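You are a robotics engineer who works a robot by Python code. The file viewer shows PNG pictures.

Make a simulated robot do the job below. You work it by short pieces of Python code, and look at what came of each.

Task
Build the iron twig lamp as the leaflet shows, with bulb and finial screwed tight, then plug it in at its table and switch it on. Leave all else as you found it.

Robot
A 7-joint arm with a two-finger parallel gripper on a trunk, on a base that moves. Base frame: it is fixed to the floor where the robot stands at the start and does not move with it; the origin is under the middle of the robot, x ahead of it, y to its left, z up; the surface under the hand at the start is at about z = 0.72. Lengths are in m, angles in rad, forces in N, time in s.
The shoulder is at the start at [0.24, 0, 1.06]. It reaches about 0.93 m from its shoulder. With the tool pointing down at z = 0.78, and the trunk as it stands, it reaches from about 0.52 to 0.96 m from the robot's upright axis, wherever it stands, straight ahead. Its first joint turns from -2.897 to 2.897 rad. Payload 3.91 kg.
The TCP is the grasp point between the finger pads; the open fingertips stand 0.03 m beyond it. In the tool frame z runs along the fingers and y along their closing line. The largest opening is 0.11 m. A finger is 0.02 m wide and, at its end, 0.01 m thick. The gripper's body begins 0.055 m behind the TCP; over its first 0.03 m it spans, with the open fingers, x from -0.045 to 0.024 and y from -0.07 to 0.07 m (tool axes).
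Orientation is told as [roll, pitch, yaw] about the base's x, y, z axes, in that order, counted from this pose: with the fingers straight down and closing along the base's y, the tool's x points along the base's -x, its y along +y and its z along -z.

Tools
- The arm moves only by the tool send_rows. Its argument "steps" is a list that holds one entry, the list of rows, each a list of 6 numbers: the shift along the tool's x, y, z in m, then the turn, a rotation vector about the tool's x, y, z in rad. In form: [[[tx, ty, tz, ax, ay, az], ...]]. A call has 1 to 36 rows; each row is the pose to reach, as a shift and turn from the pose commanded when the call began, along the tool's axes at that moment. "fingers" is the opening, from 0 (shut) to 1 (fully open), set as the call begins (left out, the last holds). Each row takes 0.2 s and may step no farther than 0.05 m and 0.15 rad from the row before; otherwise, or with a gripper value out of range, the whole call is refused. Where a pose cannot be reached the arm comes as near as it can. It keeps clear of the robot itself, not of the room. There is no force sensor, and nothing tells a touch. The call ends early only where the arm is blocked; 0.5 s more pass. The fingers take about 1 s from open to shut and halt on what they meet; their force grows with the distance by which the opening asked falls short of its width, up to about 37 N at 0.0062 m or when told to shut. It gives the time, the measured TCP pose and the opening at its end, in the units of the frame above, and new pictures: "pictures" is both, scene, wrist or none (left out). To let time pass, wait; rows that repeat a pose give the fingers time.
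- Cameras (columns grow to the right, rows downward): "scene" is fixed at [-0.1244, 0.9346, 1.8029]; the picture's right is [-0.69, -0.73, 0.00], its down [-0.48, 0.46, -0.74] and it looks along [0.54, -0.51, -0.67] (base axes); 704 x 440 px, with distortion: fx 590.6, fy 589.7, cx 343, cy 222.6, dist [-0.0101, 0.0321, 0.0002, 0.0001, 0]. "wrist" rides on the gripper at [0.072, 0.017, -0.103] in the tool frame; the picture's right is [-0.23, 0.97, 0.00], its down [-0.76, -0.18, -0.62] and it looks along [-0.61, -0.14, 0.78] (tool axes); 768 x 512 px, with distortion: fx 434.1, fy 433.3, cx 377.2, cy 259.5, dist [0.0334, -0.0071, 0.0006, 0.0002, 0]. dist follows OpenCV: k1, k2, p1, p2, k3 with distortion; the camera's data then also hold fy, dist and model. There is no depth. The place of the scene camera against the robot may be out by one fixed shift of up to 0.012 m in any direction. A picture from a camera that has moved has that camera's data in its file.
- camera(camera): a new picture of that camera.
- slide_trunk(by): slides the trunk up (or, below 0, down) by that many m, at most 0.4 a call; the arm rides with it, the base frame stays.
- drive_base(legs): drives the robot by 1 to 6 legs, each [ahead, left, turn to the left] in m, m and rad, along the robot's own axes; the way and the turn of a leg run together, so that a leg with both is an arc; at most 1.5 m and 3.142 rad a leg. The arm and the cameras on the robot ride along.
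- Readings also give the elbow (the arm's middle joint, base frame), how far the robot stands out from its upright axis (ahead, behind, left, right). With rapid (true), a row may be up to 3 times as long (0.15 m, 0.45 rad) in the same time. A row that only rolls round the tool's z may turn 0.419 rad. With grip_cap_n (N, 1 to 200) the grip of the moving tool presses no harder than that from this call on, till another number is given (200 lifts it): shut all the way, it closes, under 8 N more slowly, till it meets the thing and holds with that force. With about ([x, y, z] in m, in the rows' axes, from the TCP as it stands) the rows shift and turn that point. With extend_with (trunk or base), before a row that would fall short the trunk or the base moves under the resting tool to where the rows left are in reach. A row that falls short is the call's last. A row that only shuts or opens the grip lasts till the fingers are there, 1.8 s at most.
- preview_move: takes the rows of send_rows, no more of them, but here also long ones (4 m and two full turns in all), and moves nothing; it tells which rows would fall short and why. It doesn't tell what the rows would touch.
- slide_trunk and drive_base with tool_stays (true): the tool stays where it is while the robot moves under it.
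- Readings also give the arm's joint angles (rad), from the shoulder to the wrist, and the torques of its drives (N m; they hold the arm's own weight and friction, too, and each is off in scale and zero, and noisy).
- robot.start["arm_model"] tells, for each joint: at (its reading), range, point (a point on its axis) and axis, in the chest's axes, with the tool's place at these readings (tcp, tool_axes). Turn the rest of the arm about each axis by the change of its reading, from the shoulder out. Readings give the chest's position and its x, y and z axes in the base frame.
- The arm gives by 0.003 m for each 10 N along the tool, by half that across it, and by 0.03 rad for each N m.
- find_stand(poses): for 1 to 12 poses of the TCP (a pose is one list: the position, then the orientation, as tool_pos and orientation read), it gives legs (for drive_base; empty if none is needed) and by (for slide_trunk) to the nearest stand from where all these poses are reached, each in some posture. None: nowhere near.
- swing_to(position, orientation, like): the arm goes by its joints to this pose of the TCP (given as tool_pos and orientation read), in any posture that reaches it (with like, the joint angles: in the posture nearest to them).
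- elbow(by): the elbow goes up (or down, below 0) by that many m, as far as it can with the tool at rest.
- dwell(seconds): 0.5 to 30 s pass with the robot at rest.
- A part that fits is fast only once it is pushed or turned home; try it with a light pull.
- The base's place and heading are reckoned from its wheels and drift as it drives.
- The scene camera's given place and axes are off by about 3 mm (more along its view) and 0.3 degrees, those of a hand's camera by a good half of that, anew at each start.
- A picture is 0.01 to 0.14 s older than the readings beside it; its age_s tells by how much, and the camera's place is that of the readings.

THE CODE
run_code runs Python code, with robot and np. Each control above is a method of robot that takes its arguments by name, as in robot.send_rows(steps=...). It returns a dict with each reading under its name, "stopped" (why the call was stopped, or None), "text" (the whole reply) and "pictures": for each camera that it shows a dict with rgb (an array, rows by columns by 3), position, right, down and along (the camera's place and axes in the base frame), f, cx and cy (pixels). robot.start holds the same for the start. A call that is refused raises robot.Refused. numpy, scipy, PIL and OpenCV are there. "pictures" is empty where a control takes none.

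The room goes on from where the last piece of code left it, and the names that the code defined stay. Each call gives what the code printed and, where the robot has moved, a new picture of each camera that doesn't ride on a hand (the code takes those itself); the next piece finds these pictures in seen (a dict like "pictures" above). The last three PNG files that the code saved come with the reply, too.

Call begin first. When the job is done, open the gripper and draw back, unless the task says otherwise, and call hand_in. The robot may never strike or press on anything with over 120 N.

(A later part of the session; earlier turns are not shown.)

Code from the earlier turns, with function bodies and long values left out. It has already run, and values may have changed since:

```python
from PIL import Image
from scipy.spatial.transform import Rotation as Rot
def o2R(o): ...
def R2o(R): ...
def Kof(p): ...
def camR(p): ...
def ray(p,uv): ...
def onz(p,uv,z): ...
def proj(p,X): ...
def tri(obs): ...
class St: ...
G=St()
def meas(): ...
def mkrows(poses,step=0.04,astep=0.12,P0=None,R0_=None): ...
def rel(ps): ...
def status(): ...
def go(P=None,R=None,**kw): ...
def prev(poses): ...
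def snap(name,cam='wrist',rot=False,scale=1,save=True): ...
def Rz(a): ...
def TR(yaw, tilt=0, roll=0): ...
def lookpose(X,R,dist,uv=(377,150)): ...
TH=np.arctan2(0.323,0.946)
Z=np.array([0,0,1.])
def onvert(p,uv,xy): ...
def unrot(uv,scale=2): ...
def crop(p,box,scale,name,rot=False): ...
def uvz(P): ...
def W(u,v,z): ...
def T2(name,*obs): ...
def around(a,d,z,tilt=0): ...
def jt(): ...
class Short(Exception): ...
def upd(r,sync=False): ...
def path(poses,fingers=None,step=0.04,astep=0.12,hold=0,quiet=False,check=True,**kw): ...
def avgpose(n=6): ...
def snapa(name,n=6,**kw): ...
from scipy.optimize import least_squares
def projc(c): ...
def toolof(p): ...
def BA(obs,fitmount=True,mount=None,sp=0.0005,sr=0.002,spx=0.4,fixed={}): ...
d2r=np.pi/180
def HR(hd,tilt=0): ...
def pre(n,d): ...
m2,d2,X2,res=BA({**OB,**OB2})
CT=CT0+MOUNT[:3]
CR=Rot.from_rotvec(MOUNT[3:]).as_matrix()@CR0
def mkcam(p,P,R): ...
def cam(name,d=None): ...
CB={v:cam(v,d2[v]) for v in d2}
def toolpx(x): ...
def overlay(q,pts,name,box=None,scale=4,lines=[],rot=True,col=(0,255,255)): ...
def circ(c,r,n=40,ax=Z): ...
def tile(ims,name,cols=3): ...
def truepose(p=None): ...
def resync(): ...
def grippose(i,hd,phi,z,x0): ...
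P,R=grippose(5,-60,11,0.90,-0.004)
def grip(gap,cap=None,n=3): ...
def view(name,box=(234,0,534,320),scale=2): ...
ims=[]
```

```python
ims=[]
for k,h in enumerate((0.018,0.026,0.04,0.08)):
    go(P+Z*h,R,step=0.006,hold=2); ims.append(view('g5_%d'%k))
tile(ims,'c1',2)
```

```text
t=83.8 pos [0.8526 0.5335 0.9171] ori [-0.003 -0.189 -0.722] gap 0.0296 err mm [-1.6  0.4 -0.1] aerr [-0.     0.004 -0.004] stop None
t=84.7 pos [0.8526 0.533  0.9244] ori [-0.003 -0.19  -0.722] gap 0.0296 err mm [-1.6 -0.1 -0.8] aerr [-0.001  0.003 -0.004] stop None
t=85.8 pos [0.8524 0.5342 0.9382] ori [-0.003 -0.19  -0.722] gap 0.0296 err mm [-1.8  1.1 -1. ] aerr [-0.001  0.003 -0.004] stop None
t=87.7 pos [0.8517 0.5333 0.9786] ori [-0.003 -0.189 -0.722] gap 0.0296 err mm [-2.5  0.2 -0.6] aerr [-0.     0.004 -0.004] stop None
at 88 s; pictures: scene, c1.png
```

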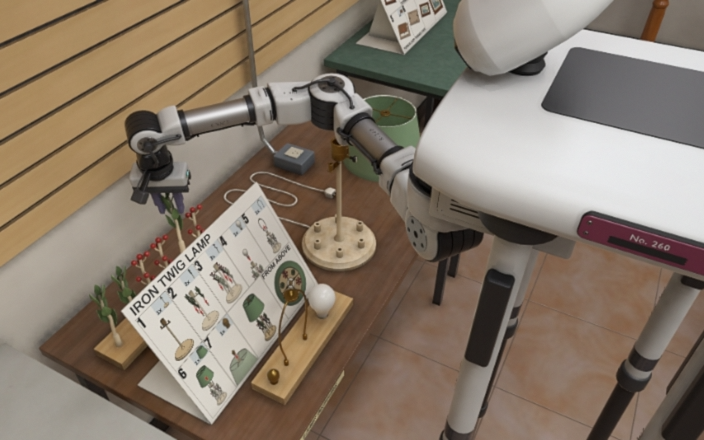

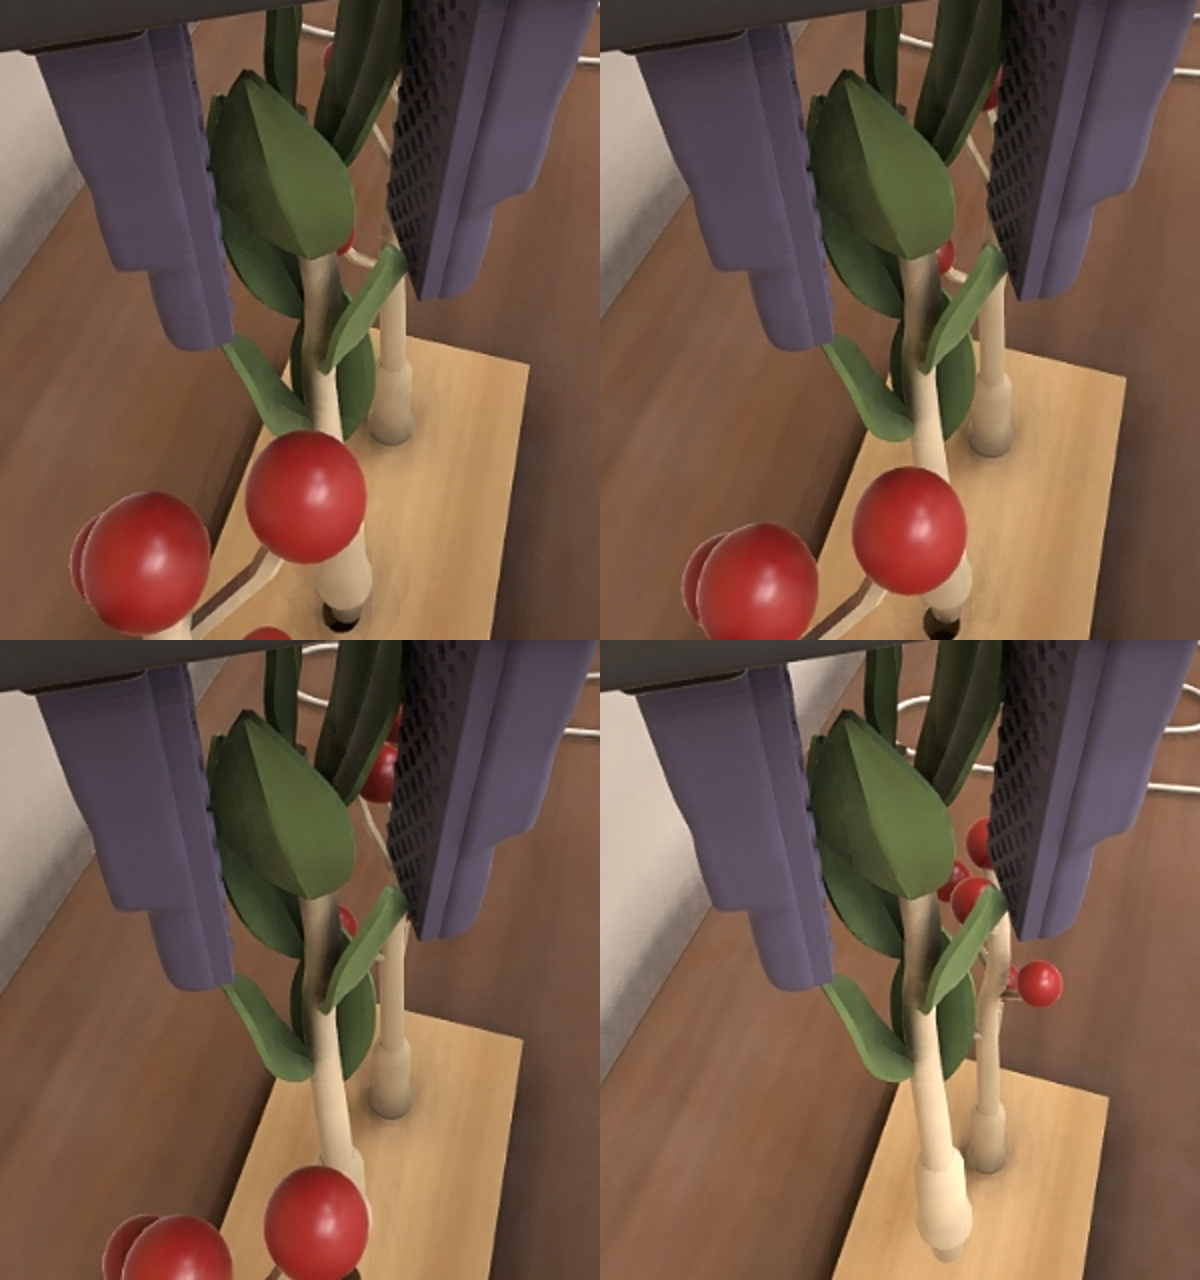

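```python
G.grip5=(P.copy(),R.copy())
go(P+Z*0.31,R,step=0.03)
path([(W(0.70,0.38,1.24),HR(-10,11))],step=0.03,hold=2); jt()
snap('h0',save=False); 
sc=snap('hs0',cam='scene',save=False)
Pt,Rt=truepose()
f=11*d2r; ax=np.array([np.sin(f),0,np.cos(f)])
print(proj(sc,[Pt,Pt+Rt@(np.array([-0.004,0,0])+ax*0.155)]))
c=proj(sc,[Pt])[0]; crop(sc,(int(c[0]-110),int(c[1]-130),int(c[0]+110),int(c[1]+120)),5,'c1')
crop(G.pics['h0'],(330,420,470,512),9,'c2',rot=True)
```

```text
t=89.8 pos [0.8516 0.5353 1.2108] ori [-0.002 -0.187 -0.721] gap 0.0295 err mm [-2.6  2.2  1.6] aerr [ 0.002  0.005 -0.003] stop None
t=92.7 pos [0.5381 0.5887 1.2396] ori [-0.004 -0.191  0.149] gap 0.0295 err mm [-1.6  2.9 -0.4] aerr [-0.004  0.    -0.006] stop None
q [ 0.614  2.073 -0.988  1.979 -1.049  1.868 -1.395] elbow uvz [0.6495 0.0462 1.3291] roll room [4.363, -1.571]
[[210.1121 183.1165]
 [222.4703 252.6458]]
at 93 s; pictures: scene, c1.png, c2.png
```

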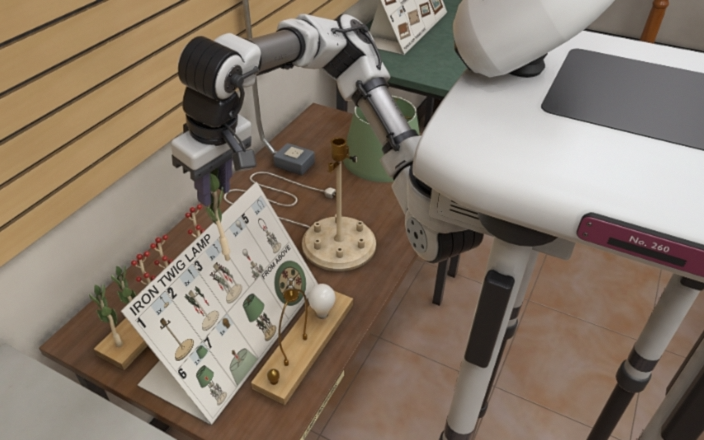

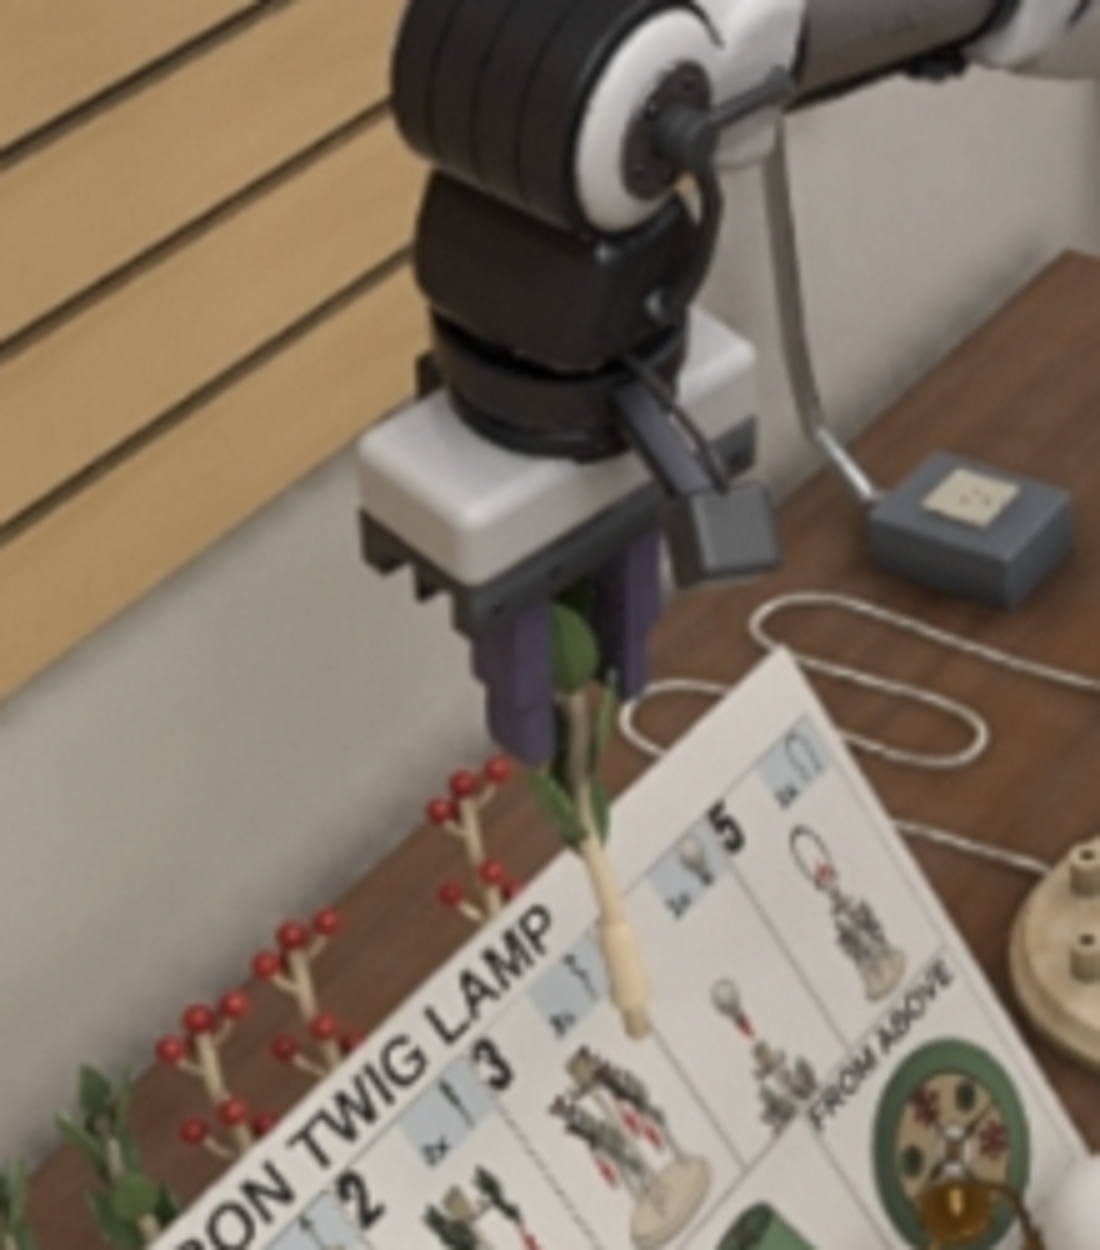

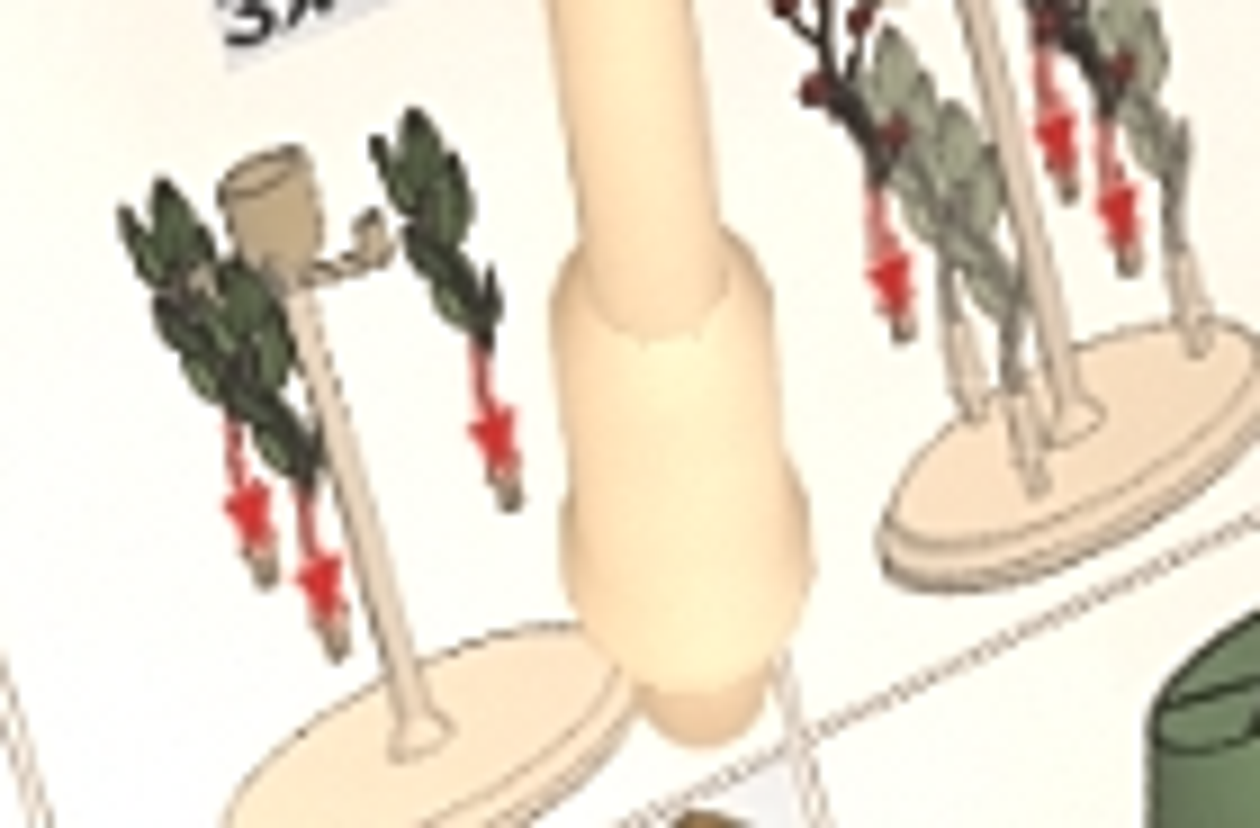

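```python
def boxlines(lo,hi):
    L=[]
    for a in range(3):
        b,c=(a+1)%3,(a+2)%3
        for i in (lo,hi):
            for j in (lo,hi):
                p0=np.zeros(3);p0[b]=i[b];p0[c]=j[c];p1=p0.copy();p0[a]=lo[a];p1[a]=hi[a];L.append(np.array([p0,p1]))
    return L
BL_=[Pt+l@Rt.T for l in boxlines((-0.045,-0.07,-0.085),(0.024,0.07,-0.055))]
foot=np.array([-0.004,0,0])+ax*0.155
overlay(sc,[Pt,Pt+Rt@foot,Pt+Rt@(foot+ax*0.02),Pt+Rt@CT],'c1',box=(150,70,290,280),scale=6,lines=BL_,rot=False)
ims=[]
c=X2['so']; 
kd=(X2['F']-X2['B']);kd[2]=0;kd/=np.linalg.norm(kd); sd=(X2['cL']-X2['cR']);sd[2]=0;sd/=np.linalg.norm(sd)
c0=np.array([c[0],c[1],0])
Xk,e=tri([(CB['a4'],unrot((827,478))),(CB['a7'],unrot((590,528))),(CB['a0'],unrot((736,649))),(CB['a3'],unrot((798,503)))]);print('knob',uvz(Xk),e)
Xk2,e=tri([(CB['a4'],unrot((843,462))),(CB['a7'],unrot((573,513))),(CB['a0'],unrot((738,650))),(CB['a3'],unrot((811,493)))]);print('knob mark top',uvz(Xk2),e)
Xs,e=tri([(CB['a5'],unrot((838,597))),(CB['a4'],unrot((717,663))),(CB['a3'],unrot((602,577)))]);print('plate corner L back',uvz(Xs),e)
for v in ('a0','a4','a6','a7'):
    L=[circ(c,0.0175),circ(c,0.014),circ(X2['cL'],0.0055),circ(X2['cR'],0.0055),circ(X2['cL'],0.0028),circ(X2['cR'],0.0028),circ(Xk,0.008,ax=kd)]
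    ims.append(overlay(CB[v],[X2['cL'],X2['cR'],Xk,c],None,scale=4,lines=L))
tile(ims,'c2',2)
ims=[]
for v,k in (('a1','F'),('a1','FL'),('a2','FR'),('a8','FR'),('a8','BR'),('a8','B')):
    ims.append(overlay(CB[v],[X2[k]],None,scale=7,lines=[circ(X2[k],0.0046),circ(X2[k],0.009)]))
tile(ims,'c3',3)
```

```text
knob [ 0.6781 -0.0606  1.0115] [array([ 0.1, -0.3]), array([-0.4,  0.3]), array([-0.1,  0.2]), array([-0.8,  0. ])]
knob mark top [ 0.6737 -0.0605  1.0185] [array([1. , 0.2]), array([0.3, 0.4]), array([0.1, 0.2]), array([-0.7, -0.8])]
plate corner L back [ 0.7258 -0.0168  0.9892] [array([0.1, 0.6]), array([ 0.6, -0.4]), array([-0.1, -0.3])]
at 93 s; pictures: c1.png, c2.png, c3.png
```

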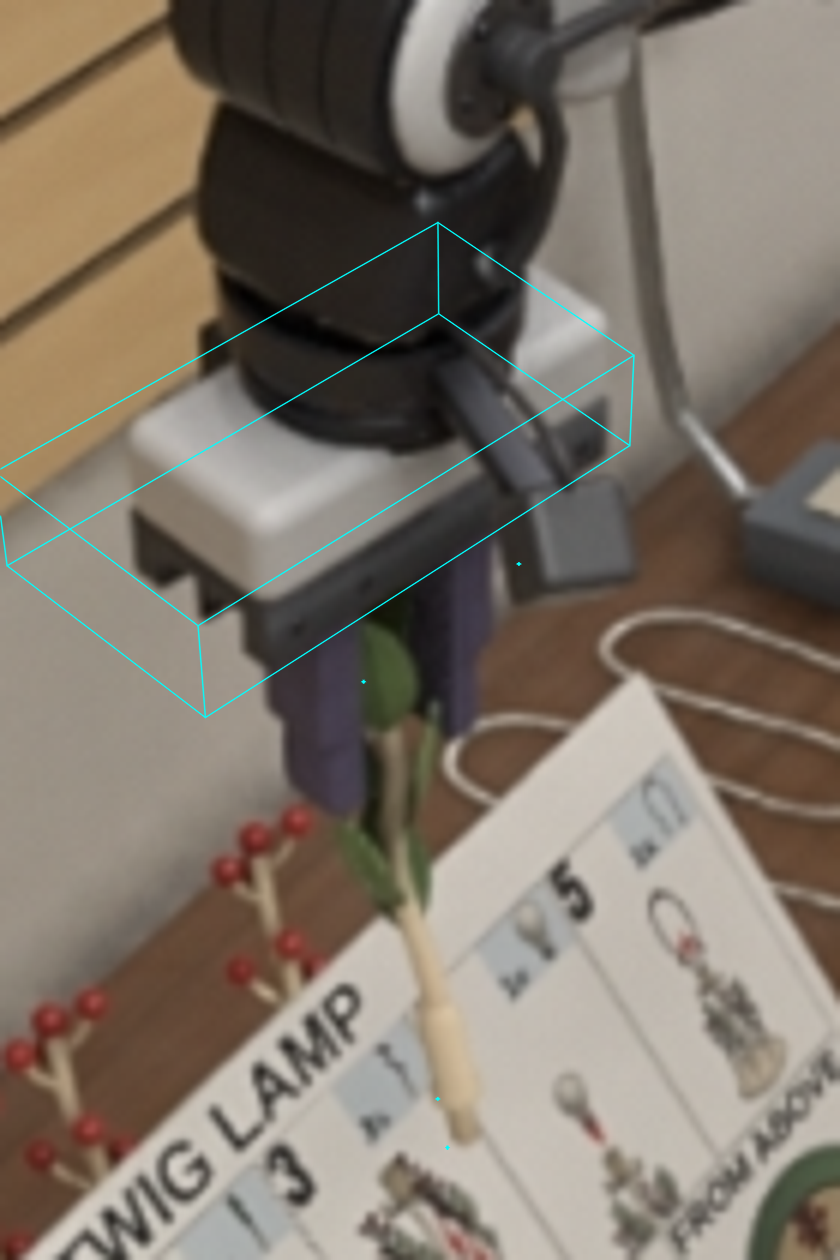

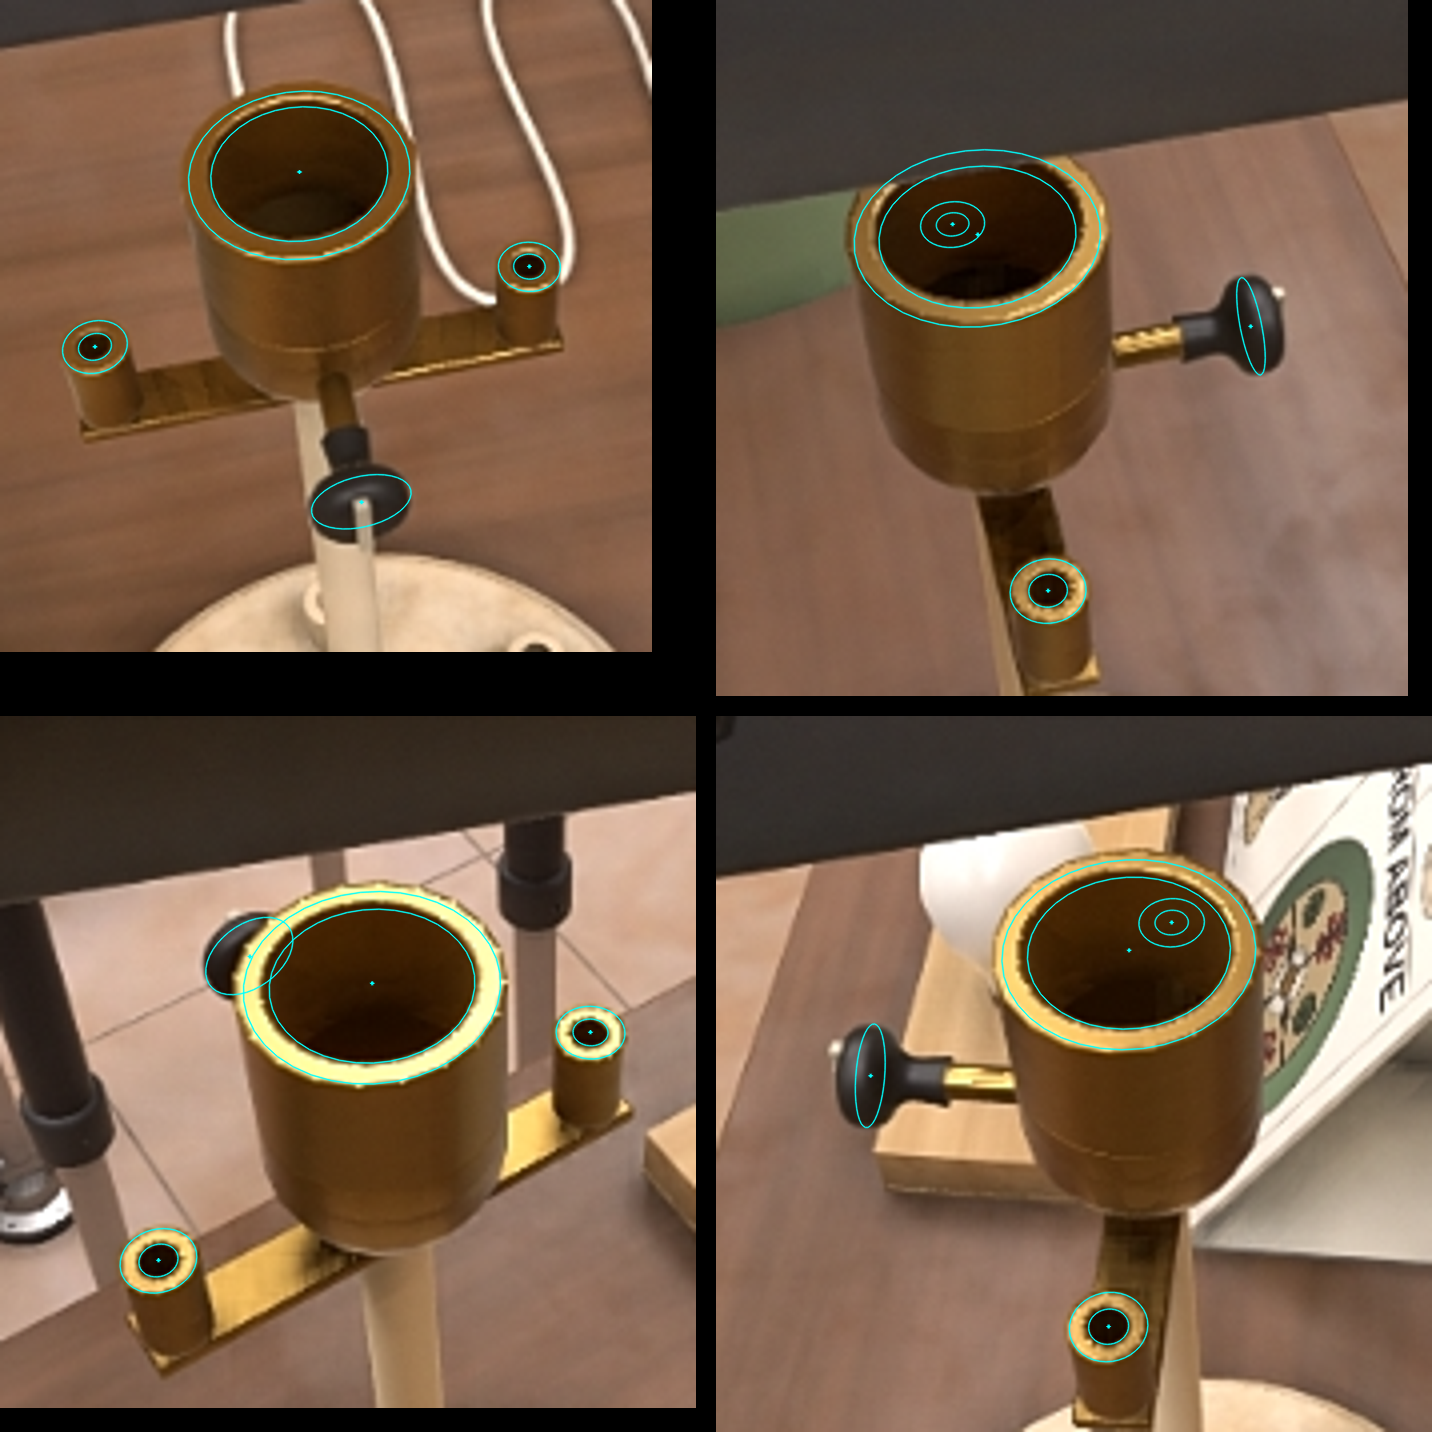

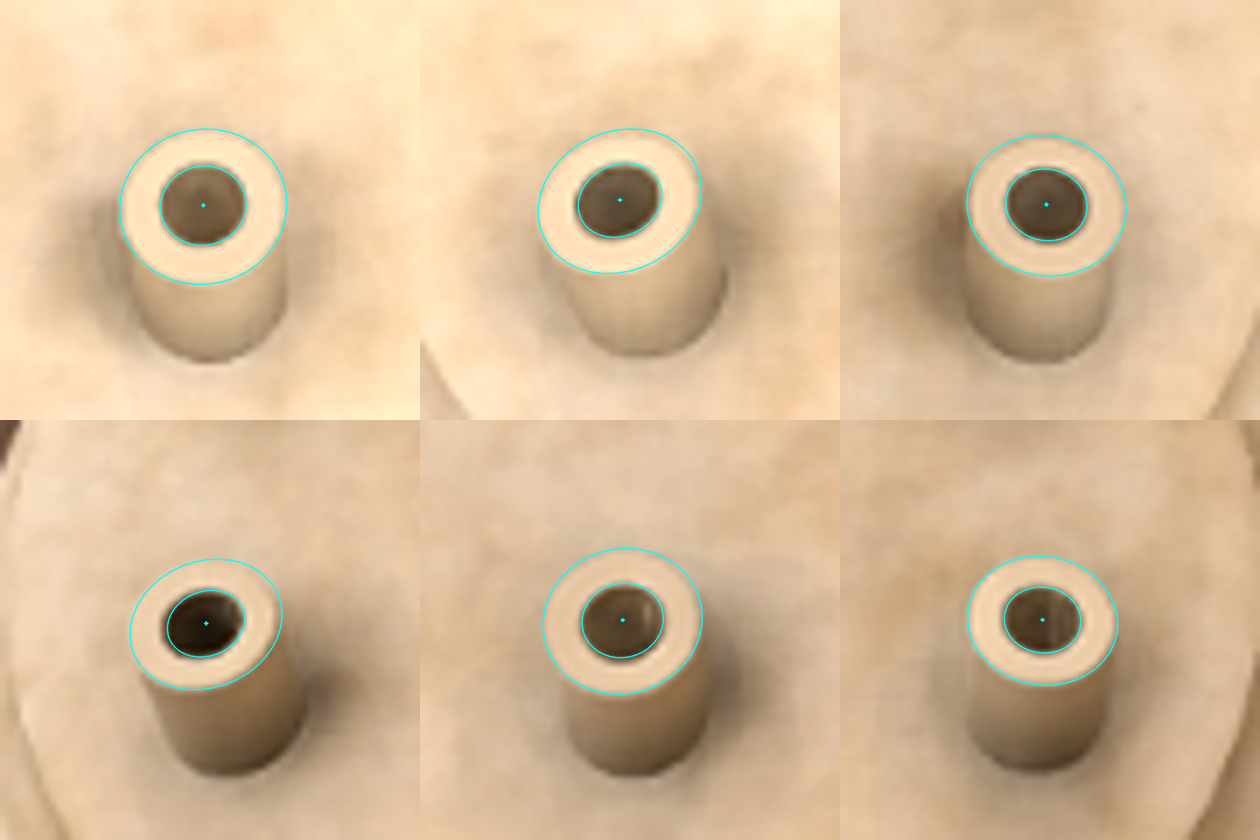

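```python
path([(W(0.70,0.38,1.26),HR(-136,0))],astep=0.08,hold=2); jt()
sc=snap('hs1',cam='scene',save=False)
Pt,Rt=truepose()
off=camR(sc)@np.array([0.0055,-0.003,0])
BL_=[Pt+off+l@Rt.T for l in boxlines((-0.024,-0.058,-0.09),(0.024,0.058,-0.055))+boxlines((-0.045,-0.015,-0.12),(-0.024,0.015,-0.085))]
c=proj(sc,[Pt])[0];box=(int(c[0]-60),int(c[1]-120),int(c[0]+60),int(c[1]+100))
a=overlay(sc,[Pt+off,Pt+off+Rt@foot,Pt+off+Rt@(foot+ax*0.02),Pt+off+Rt@CT],None,box=box,scale=5,lines=BL_,rot=False)
b=overlay(sc,[],None,box=box,scale=5,rot=False)
tile([a,b],'c1',2)
```

```text
t=98.8 pos [0.5379 0.5872 1.2596] ori [-0.003 -0.002 -2.048] gap 0.0295 err mm [-1.8  1.4 -0.4] aerr [-0.     0.004 -0.003] stop None
q [ 0.634  2.117 -1.028  1.845 -0.864  1.859  0.714] elbow uvz [0.6462 0.0455 1.342 ] roll room [2.269, -3.84]
at 99 s; pictures: scene, c1.png
```

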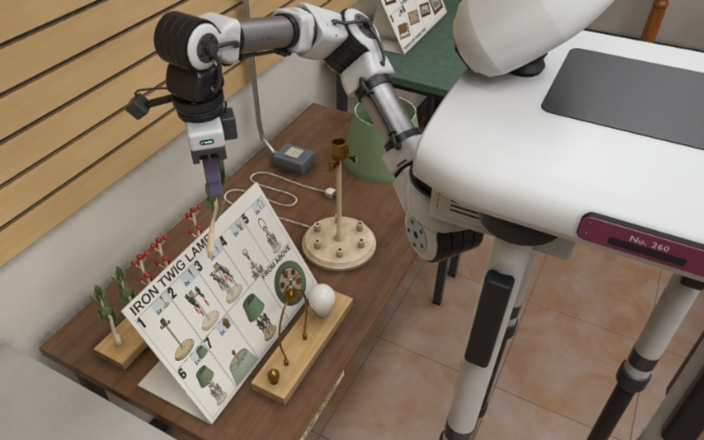

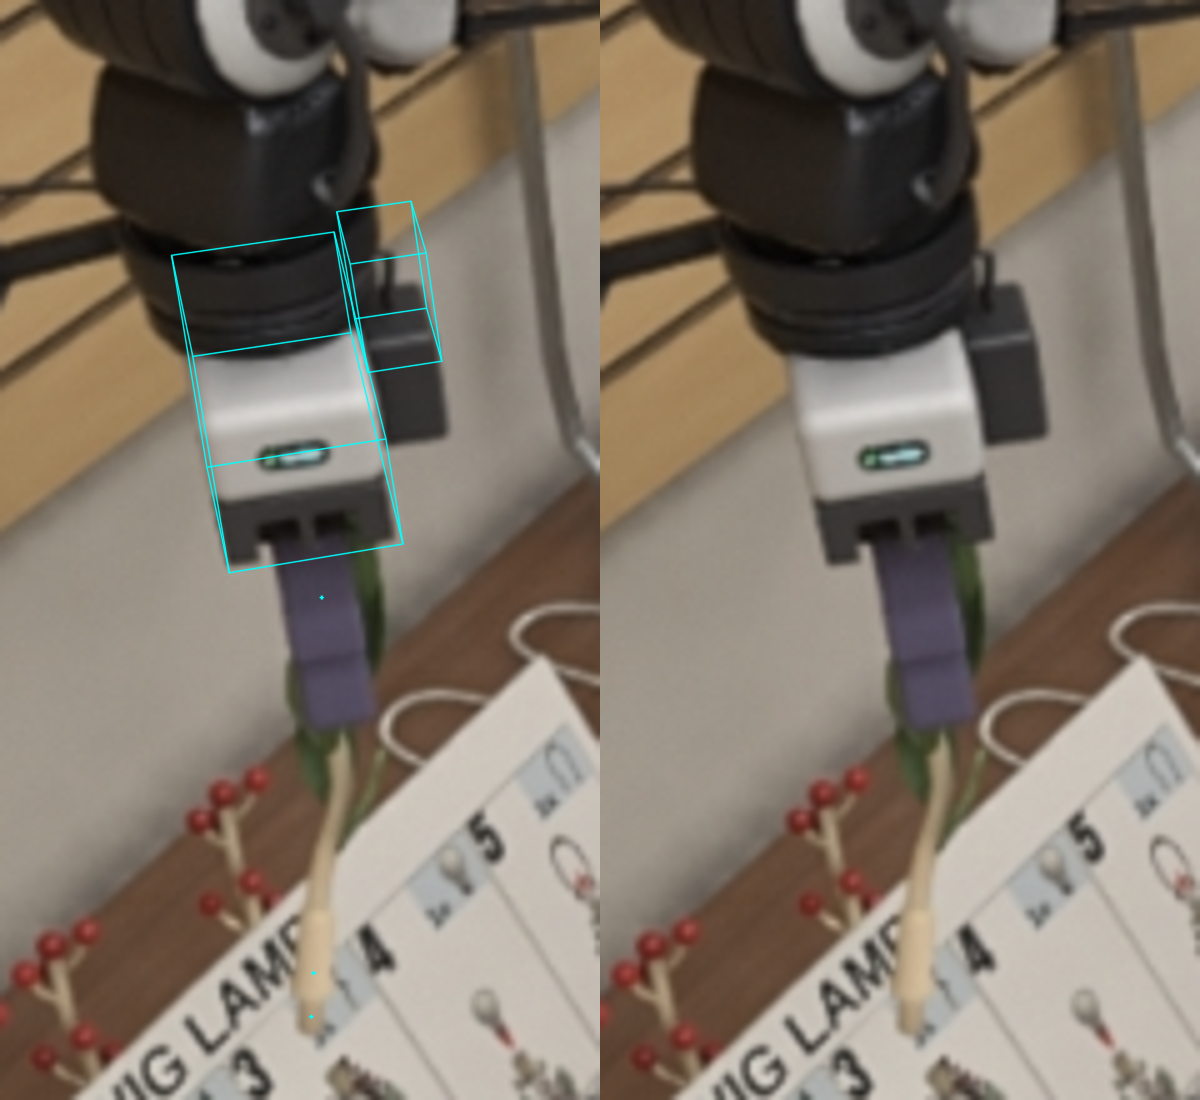

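```python
path([(W(0.70,0.38,1.26),HR(-226,15))],astep=0.08,hold=2); jt()
sc=snap('hs2',cam='scene',save=False)
Pt,Rt=truepose()
BL_=[Pt+off+l@Rt.T for l in boxlines((-0.024,-0.058,-0.09),(0.024,0.058,-0.055))+boxlines((-0.045,-0.015,-0.1),(-0.024,0.015,-0.057))]
c=proj(sc,[Pt])[0];box=(int(c[0]-70),int(c[1]-120),int(c[0]+70),int(c[1]+100))
a=overlay(sc,[Pt+off,Pt+off+Rt@foot,Pt+off+Rt@(foot+ax*0.02),Pt+off+Rt@CT],None,box=box,scale=5,lines=BL_,rot=False)
b=overlay(sc,[],None,box=box,scale=5,rot=False)
tile([a,b],'c1',2)
snap('h1',save=False); crop(G.pics['h1'],(330,420,470,512),9,'c2',rot=True)
```

```text
t=103.5 pos [0.5391 0.588  1.2604] ori [-0.001 -0.261  2.663] gap 0.0295 err mm [-0.6  2.2  0.4] aerr [ 0.    -0.001 -0.005] stop None
q [ 0.691  2.04  -1.03   1.819 -0.728  1.754  2.239] elbow uvz [0.6444 0.0224 1.3199] roll room [0.873, -5.411]
at 104 s; pictures: scene, c1.png, c2.png
```

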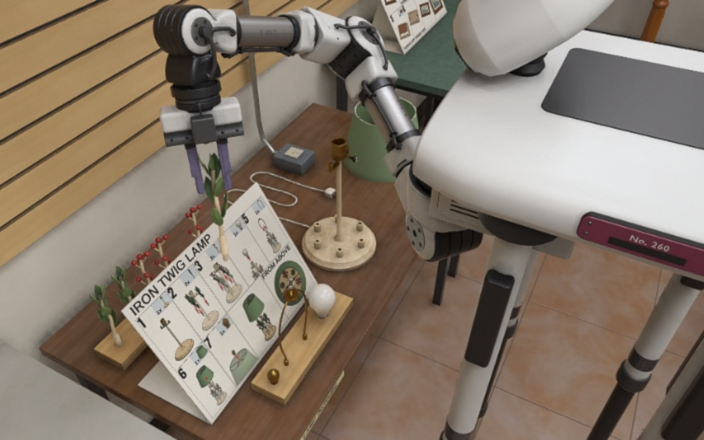

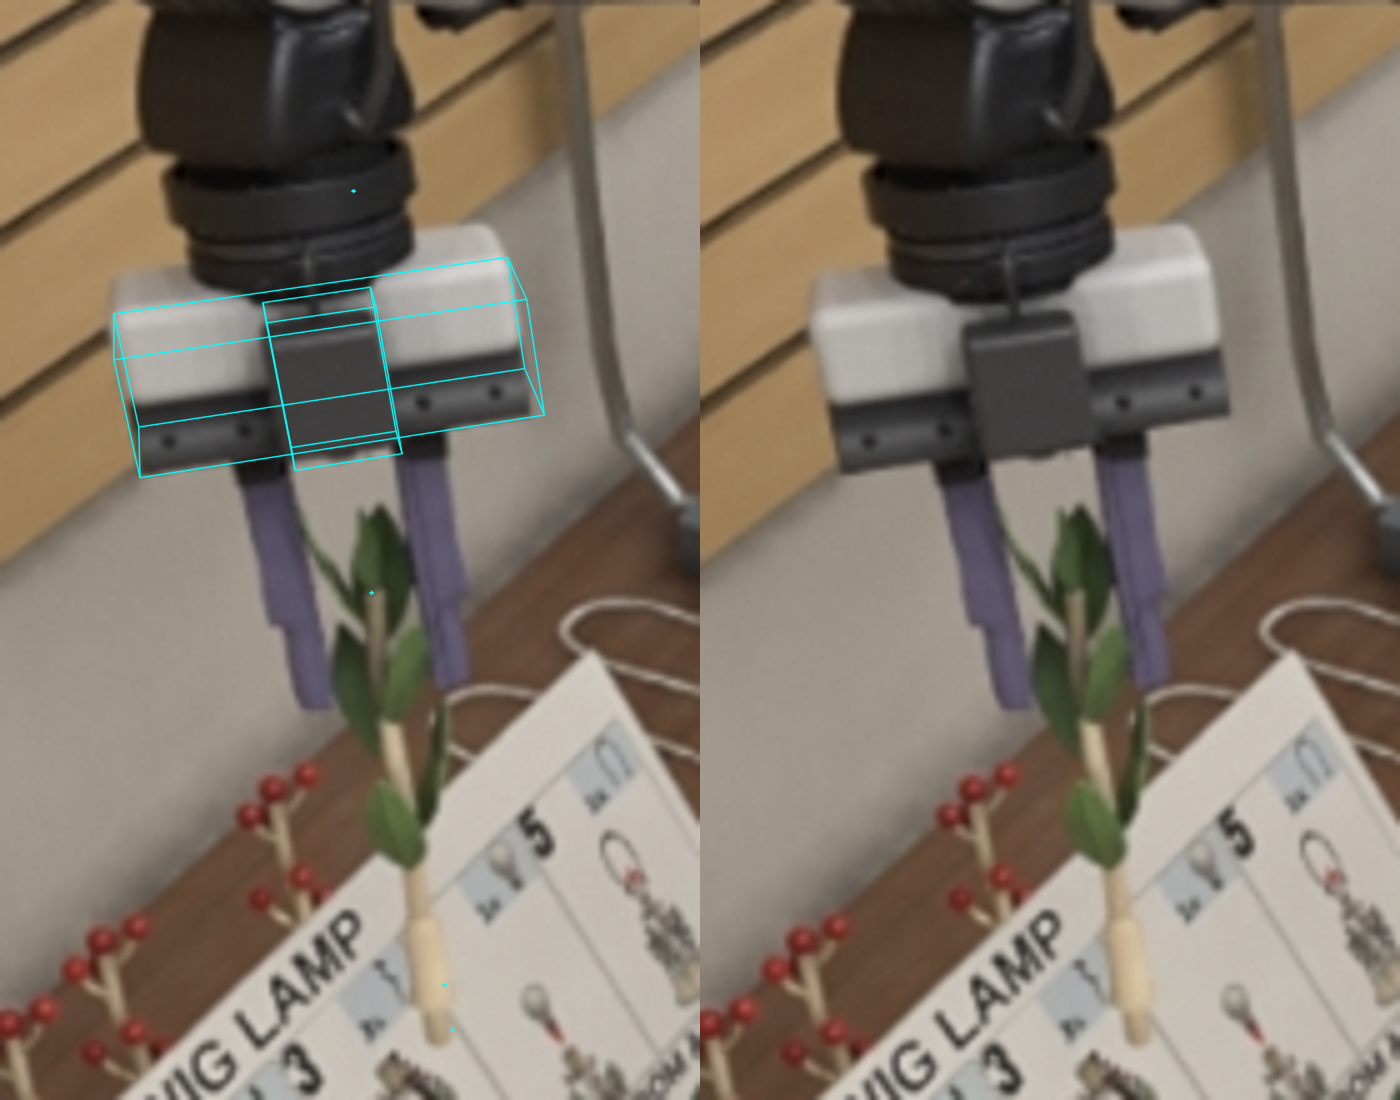

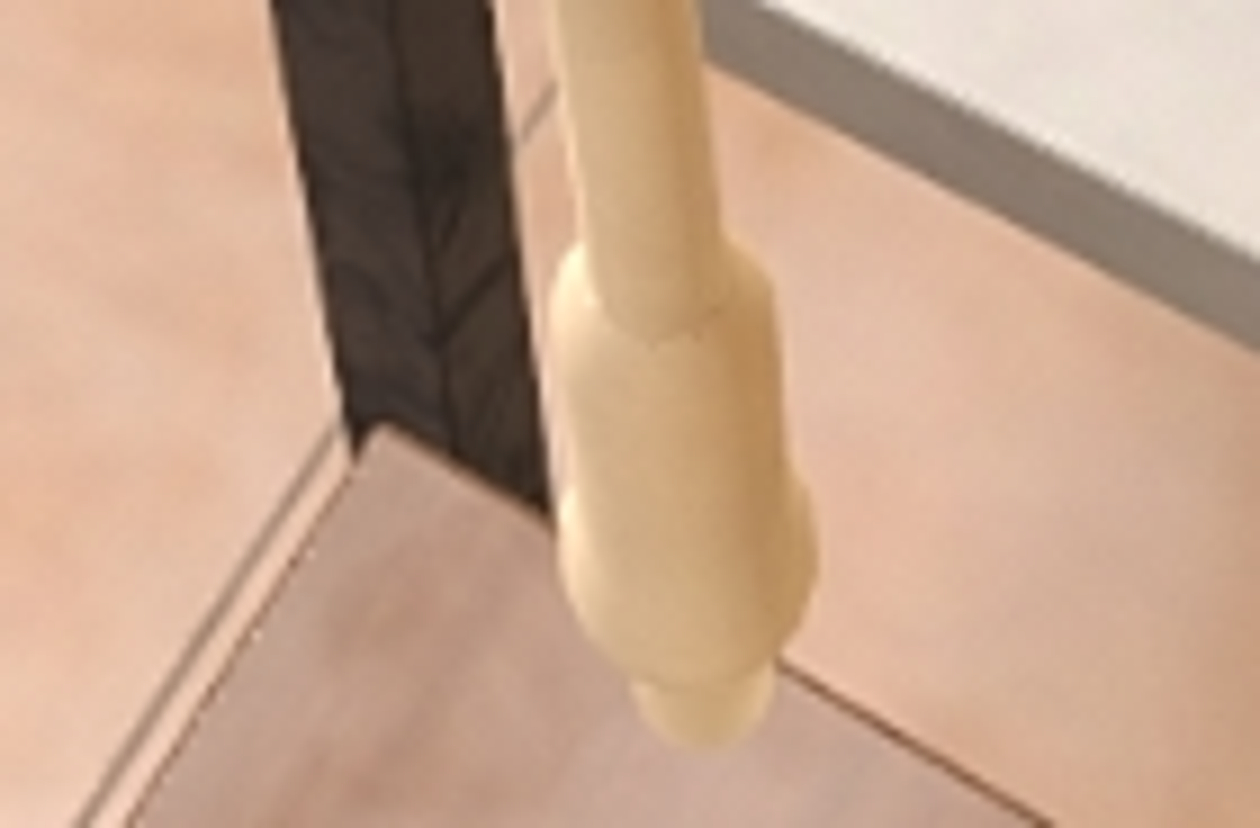

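```python
def toolcam(p): return mkcam(p,np.zeros(3),np.eye(3))
def cpx(uv,box,scale): # pixel of a rotated crop -> raw pixel
    return np.array([767-(box[0]+(uv[0]+.5)/scale-.5),511-(box[1]+(uv[1]+.5)/scale-.5)])
def onplane(q,uv,p0,n):
    o,d=ray(q,uv); return o+d*np.dot(p0-o,n)/np.dot(d,n)
tc=toolcam(G.pics['h1'])
bx=(330,420)
foot0=np.array([-0.004,0,0])+ax*0.154
def fitcirc(pts,r=None):
    pts=np.array(pts); c0=pts.mean(0)
    return pts
def circfit(q,uvs,p0,n,r=None):
    X=np.array([onplane(q,uv,p0,n) for uv in uvs]); e1=np.cross(n,[0.1,1,0.2]);e1/=np.linalg.norm(e1);e2=np.cross(n,e1)
    xy=np.c_[(X-p0)@e1,(X-p0)@e2]
    s=least_squares(lambda a:np.linalg.norm(xy-a[:2],axis=1)-(a[2] if r is None else r),np.r_[0,0,0.005] if r is not None else np.r_[xy.mean(0),0.005],x_scale=1e-3)
    return p0+e1*s.x[0]+e2*s.x[1],s.x[2],np.abs(s.fun).max()
fl=[cpx(u,bx,9) for u in [(560,505),(558,550),(575,610),(610,660),(700,688),(778,655),(812,600),(820,540),(805,480)]]
print(circfit(tc,fl,foot0-ax*0.001,ax))
pn=[cpx(u,bx,9) for u in [(632,685),(645,720),(675,745),(705,752),(740,742),(765,715),(775,675)]]
for Lp in (0.016,0.018,0.02): print(circfit(tc,pn,foot0+ax*Lp,ax),circfit(tc,pn,foot0+ax*Lp,ax,0.004)[0], foot0+ax*Lp)
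# clearance model
def cyl(c,r,z0,z1,dz=0.003): return np.vstack([circ(np.array([c[0],c[1],z]),r,24) for z in np.arange(z0,z1+1e-6,dz)])
def lampcloud(Xl):
    c=Xl['so']; sdv=(Xl['cL']-Xl['cR']);sdv[2]=0;sdv/=np.linalg.norm(sdv); kdv=np.cross(Z,sdv); c0=np.array([c[0],c[1],0])
    pl=np.array([c0+sdv*a+kdv*b+Z*z for a in np.linspace(-.044,.044,30) for b in (-.0055,0,.0055) for z in (0.987,0.99)])
    kn=np.vstack([circ(c0+kdv*a+Z*1.0115,r,16,kdv) for a,r in ((.022,.003),(.03,.004),(.038,.007),(.042,.0085),(.047,.007))])
    return np.vstack([cyl(c,0.0185,0.995,1.045),cyl(Xl['cL'],0.0055,0.99,1.009),cyl(Xl['cR'],0.0055,0.99,1.009),pl,kn,cyl(c,0.007,0.76,0.99,0.01)])
LCLOUD=lampcloud(X2)
LEAF=np.array([W(0.695+0.152*t,v,0.72+0.266*t) for t in np.linspace(0,1,40) for v in np.linspace(0.086,0.51,60)])
def handboxes(gap):
    return [((-0.024,-0.058,-0.096),(0.024,0.058,-0.055)),((-0.045,-0.016,-0.097),(-0.024,0.016,-0.057)),((-0.01,gap/2,-0.055),(0.01,gap/2+0.015,0.03)),((-0.01,-gap/2-0.015,-0.055),(0.01,-gap/2,0.03)),((0.055,-0.005,-0.135),(0.105,0.04,-0.088)),((0.03,0.0,-0.14),(0.07,0.025,-0.11))]
def clear(P,R,cloud,gap=0.03,fingers=True):
    x=(cloud-P)@R; ds=[]
    for k,(lo,hi) in enumerate(handboxes(gap)):
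        if not fingers and k in (2,3): continue
        dd=np.maximum(np.array(lo)-x,x-np.array(hi)); ds.append((np.linalg.norm(np.maximum(dd,0),axis=1)+np.minimum(dd.max(1),0)).min())
    rr=np.hypot(x[:,0],x[:,1]); ds.append(np.hypot(np.maximum(rr-0.04,0),np.maximum(np.maximum(x[:,2]+0.096,-0.135-x[:,2]),0)).min())
    ds.append(np.hypot(np.maximum(rr-0.055,0),np.maximum(np.maximum(x[:,2]+0.135,-0.26-x[:,2]),0)).min())
    return min(ds)
def inspose(S,hd,phi,tipT,h):
    R=HR(hd,phi); return S+Z*h-R@tipT,R
tipT=foot0+ax*0.019
for k,h0 in (('BL',-120),('BR',-240),('F',0),('B',-180),('FL',-60),('FR',-300)):
    print(k,[(h0+b,round(1000*min(clear(*inspose(X2[k],h0+b,11,tipT,h),np.vstack([LCLOUD,LEAF])) for h in (-0.019,-0.01,0,0.01)),1)) for b in range(-60,61,10)])
```

```text
(array([ 0.0253, -0.0015,  0.1502]), np.float64(0.0077235091742575085), np.float64(0.00017468894708303102))
(array([ 0.0292, -0.0018,  0.1667]), np.float64(0.0043941942480559965), np.float64(2.533274202707724e-05)) [ 0.0297 -0.0017  0.1666] [0.0284 0.     0.1669]
(array([ 0.0289, -0.0019,  0.1688]), np.float64(0.004428253929313408), np.float64(2.552909773143215e-05)) [ 0.0294 -0.0018  0.1687] [0.0288 0.     0.1688]
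(array([ 0.0286, -0.0021,  0.1709]), np.float64(0.004462313607162259), np.float64(2.5725453902599414e-05)) [ 0.0291 -0.002   0.1708] [0.0292 0.     0.1708]
BL [(-180, np.float64(-2.6)), (-170, np.float64(-1.1)), (-160, np.float64(-0.6)), (-150, np.float64(-0.6)), (-140, np.float64(-1.7)), (-130, np.float64(-3.0)), (-120, np.float64(-1.4)), (-110, np.float64(1.5)), (-100, np.float64(5.4)), (-90, np.float64(1.7)), (-80, np.float64(-3.6)), (-70, np.float64(-9.7)), (-60, np.float64(-13.4))]
BR [(-300, np.float64(-12.7)), (-290, np.float64(-8.4)), (-280, np.float64(-2.3)), (-270, np.float64(2.9)), (-260, np.float64(5.2)), (-250, np.float64(1.2)), (-240, np.float64(-1.5)), (-230, np.float64(-2.6)), (-220, np.float64(-0.9)), (-210, np.float64(-0.6)), (-200, np.float64(-0.6)), (-190, np.float64(-0.9)), (-180, np.float64(-2.5))]
F [(-60, np.float64(-5.2)), (-50, np.float64(-7.4)), (-40, np.float64(-9.8)), (-30, np.float64(-9.5)), (-20, np.float64(-10.1)), (-10, np.float64(-10.3)), (0, np.float64(-9.9)), (10, np.float64(-10.5)), (20, np.float64(-10.3)), (30, np.float64(-10.2)), (40, np.float64(-9.9)), (50, np.float64(-6.9)), (60, np.float64(-5.1))]
B [(-240, np.float64(4.1)), (-230, np.float64(8.6)), (-220, np.float64(13.6)), (-210, np.float64(12.2)), (-200, np.float64(13.0)), (-190, np.float64(15.4)), (-180, np.float64(16.2)), (-170, np.float64(15.2)), (-160, np.float64(12.9)), (-150, np.float64(12.5)), (-140, np.float64(13.6)), (-130, np.float64(8.0)), (-120, np.float64(3.7))]
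FL [(-120, np.float64(-13.2)), (-110, np.float64(-8.9)), (-100, np.float64(-2.8)), (-90, np.float64(2.5)), (-80, np.float64(5.5)), (-70, np.float64(1.7)), (-60, np.float64(-1.3)), (-50, np.float64(-2.7)), (-40, np.float64(-1.3)), (-30, np.float64(-0.5)), (-20, np.float64(-5.3)), (-10, np.float64(-9.0)), (0, np.float64(-11.1))]
FR [(-360, np.float64(-10.9)), (-350, np.float64(-7.9)), (-340, np.float64(-4.5)), (-330, np.float64(-0.2)), (-320, np.float64(-1.2)), (-310, np.float64(-2.5)), (-300, np.float64(-0.9)), (-290, np.float64(2.4)), (-280, np.float64(6.3)), (-270, np.float64(2.0)), (-260, np.float64(-3.3)), (-250, np.float64(-9.5)), (-240, np.float64(-13.7))]
at 104 s; pictures: none, as the robot has not moved
```

```python
from scipy.ndimage import map_coordinates, gaussian_filter
def holefit(q,c,r=0.0048,search=7,n=Z,dark=True,chan=None):
    g=q['rgb'].astype(float).mean(2) if chan is None else chan(q['rgb'].astype(float))
    uv0=proj(q,[c])[0]; ring=proj(q,circ(c,r,33,n)[:-1])-uv0; nr=ring/np.linalg.norm(ring,axis=1)[:,None]
    def samp(p): return map_coordinates(g,[p[:,1],p[:,0]],order=1,mode='nearest')
    def score(d):
        s=(samp(uv0+d+ring+nr*1.0)-samp(uv0+d+ring-nr*1.0))*(1 if dark else -1)
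        return np.mean(np.minimum(s,np.percentile(s,75))),s
    best=max(((score(np.array([a,b]))[0],a,b) for a in np.arange(-search,search+.1,1) for b in np.arange(-search,search+.1,1)))
    d=np.array(best[1:],float)
    ts=np.linspace(-2,2,21)
    for it in range(2):
        prof=np.array([samp(uv0+d+ring+nr*t) for t in ts]).T*(1 if dark else -1); gr=np.maximum(np.gradient(prof,axis=1),0)**2
        w=np.sqrt(gr.sum(1)); e=(gr*ts).sum(1)/np.maximum(gr.sum(1),1e-9); w=np.minimum(w/np.median(w),1)**2
        A=np.c_[nr,np.ones(len(nr))]; sol=np.linalg.lstsq(A*w[:,None],e*w,rcond=None)[0]; d=d+sol[:2]
    rms=np.sqrt(np.mean(((A@sol-e)*w)**2))
    return uv0+d,best[0],rms,np.percentile(score(d)[1],10)
SL=['F','FR','BR','B','BL','FL']
def pnp(p,pts,sp=0.004,sr=0.0015,syaw=0.005,spx=0.3,PR=None):
    P0,R0_=truepose(p) if PR is None else PR
    X=np.array([a for a,b in pts]);uv=np.array([b for a,b in pts])
    def f(x):
        R=Rot.from_rotvec(x[3:]).as_matrix()@R0_;P=P0+x[:3]
        return np.r_[x[:3]/np.array([sp,sp,0.001]),x[3:]/np.array([sr,sr,syaw]),((projc((X-P-R@CT)@(R@CR))-uv)/spx).ravel()]
    s=least_squares(f,np.zeros(6),x_scale=1e-3,loss='soft_l1')
    return P0+s.x[:3],Rot.from_rotvec(s.x[3:]).as_matrix()@R0_,s.x,np.abs(s.fun[6:]).max()*spx
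G.loff=np.zeros(3)
def fitlamp(name,use=SL,verbose=True,search=7):
    p=snap(name,save=False); P0,R0_=truepose(p); q=mkcam(p,P0+G.loff,R0_); pts=[]
    for k in use:
        uv0=proj(q,[X2[k]])[0]
        if not(6<uv0[0]<760 and 5<uv0[1]<290): continue
        uv,sc_,rms,lo=holefit(q,X2[k],search=search)
        ok=sc_>15 and rms<0.3 and lo>8
        if verbose: print(k,uv.round(1),(uv-uv0).round(1),round(sc_,1),round(rms,2),round(lo,1),ok)
        if ok: pts.append((X2[k],uv))
    if len(pts)<2: print('too few holes'); return q
    P,R,x,e=pnp(p,pts,PR=(P0+G.loff,R0_)); print('n',len(pts),'corr',(x*1000).round(1),'res',round(e,2),'lamp off',((P-P0)*1000).round(1))
    return mkcam(p,P,R)
def pathclear(poses,cloud,gap=0.03,fingers=True):
    return min(clear(P,R,cloud,gap,fingers) for P,R in mkrows(poses,0.005,0.03))
tipT=np.array([0.0289,-0.0019,0.1688]); topT=np.array([-0.004,0.0,0])
axT=tipT-np.array([-0.0050,0.0017,0]); axT/=np.linalg.norm(axT); print(axT,ax)
def alignR(hd,phi,axT,lean=0):
    R=HR(hd,phi); a=R@axT; rv=np.cross(a,-Z); R=Rot.from_rotvec(rv).as_matrix()@R
    return Rot.from_rotvec(lean*d2r*(R@np.array([0,-1.,0]))).as_matrix()@R
Ri=alignR(-100,11,axT,0.5); print(Ri@axT)
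hv=np.array([np.cos(TH-100*d2r),np.sin(TH-100*d2r),0])
Pi=X2['BL']-Ri@tipT
ALL=np.vstack([LCLOUD,LEAF])
print([round(1000*clear(Pi+Z*h,Ri,ALL),1) for h in (-0.019,-0.01,0,0.01,0.02)])
pl=[(W(0.74,0.2,1.27),HR(-140,8)),(np.r_[(Pi-hv*0.03)[:2],1.27],Ri),(Pi-hv*0.03+Z*0.03,Ri)]
print(pathclear(pl,ALL))
path(pl,step=0.03,astep=0.08,hold=2); jt()
q=fitlamp('i0')
overlay(q,[X2[k] for k in SL],'c1',box=(200,0,560,200),scale=4)
```

```text
[ 0.1969 -0.0209  0.9802] [0.1908 0.     0.9816]
[ 0.0013 -0.0086 -1.    ]
[np.float64(3.2), np.float64(3.5), np.float64(3.8), np.float64(6.7), np.float64(14.7)]
0.034645698692373765
Traceback (most recent call last):
  File "code31", line 55, in <module>
    path(pl,step=0.03,astep=0.08,hold=2); jt()
    ~~~~^^^^^^^^^^^^^^^^^^^^^^^^^^^^^^^^
  File "code12", line 18, in path
    if not t.startswith('every row'): raise Short('preview: '+t)
                                      ^^^^^^^^^^^^^^^^^^^^^^^^^^
Short: preview: would fall short: row 22, 23, 24, 25, 26, 27, 28, 29, 30 (row 22: the arm would meet the robot's body; short by 0.012 m and 0.052 rad; another posture of the arm reaches the last pose; with extend_with the robot looks for a place from which the rows are in reach)
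at 104 s; pictures: scene
```

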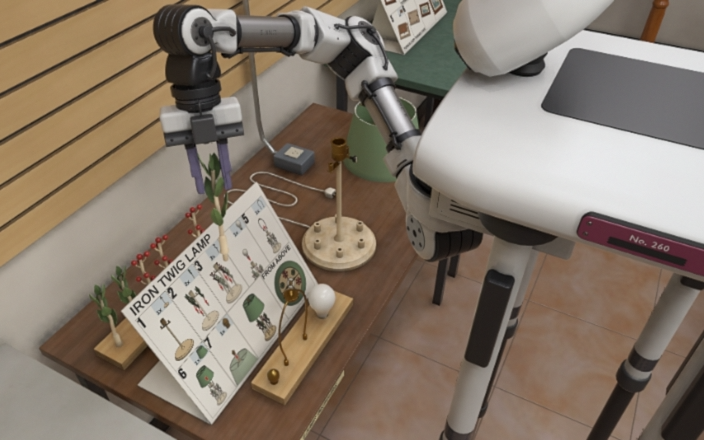

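```python
for hd in (-96,-100,-103,-106):
  for lean in (0.5,1.0):
    Ri=alignR(hd,11,axT,lean);Pi=X2['BL']-Ri@tipT
    print(hd,lean,[round(1000*clear(Pi+Z*h,Ri,ALL),1) for h in (-0.019,-0.01,0,0.01)])
hd=-97
Ri=alignR(hd,11,axT,0.7);Pi=X2['BL']-Ri@tipT;hv=np.array([np.cos(TH+hd*d2r),np.sin(TH+hd*d2r),0])
pl=[(W(0.76,0.3,1.20),HR(-170,8)),(W(0.76,0.12,1.185),HR(-120,10)),(np.r_[(Pi-hv*0.03)[:2],1.16],Ri),(Pi-hv*0.03+Z*0.03,Ri)]
print(pathclear(pl,ALL)); prev(pl)
```

```text
-96 0.5 [np.float64(4.6), np.float64(5.0), np.float64(5.2), np.float64(7.4)]
-96 1.0 [np.float64(4.8), np.float64(5.0), np.float64(5.2), np.float64(7.8)]
-100 0.5 [np.float64(3.2), np.float64(3.5), np.float64(3.8), np.float64(6.7)]
-100 1.0 [np.float64(3.3), np.float64(3.6), np.float64(3.8), np.float64(7.2)]
-103 0.5 [np.float64(1.9), np.float64(2.4), np.float64(2.6), np.float64(6.4)]
-103 1.0 [np.float64(2.5), np.float64(2.6), np.float64(2.6), np.float64(6.9)]
-106 0.5 [np.float64(1.0), np.float64(1.2), np.float64(1.3), np.float64(6.1)]
-106 1.0 [np.float64(1.4), np.float64(1.5), np.float64(1.5), np.float64(6.7)]
0.03455568680899538
every row is in reach
at 104 s; pictures: scene
```

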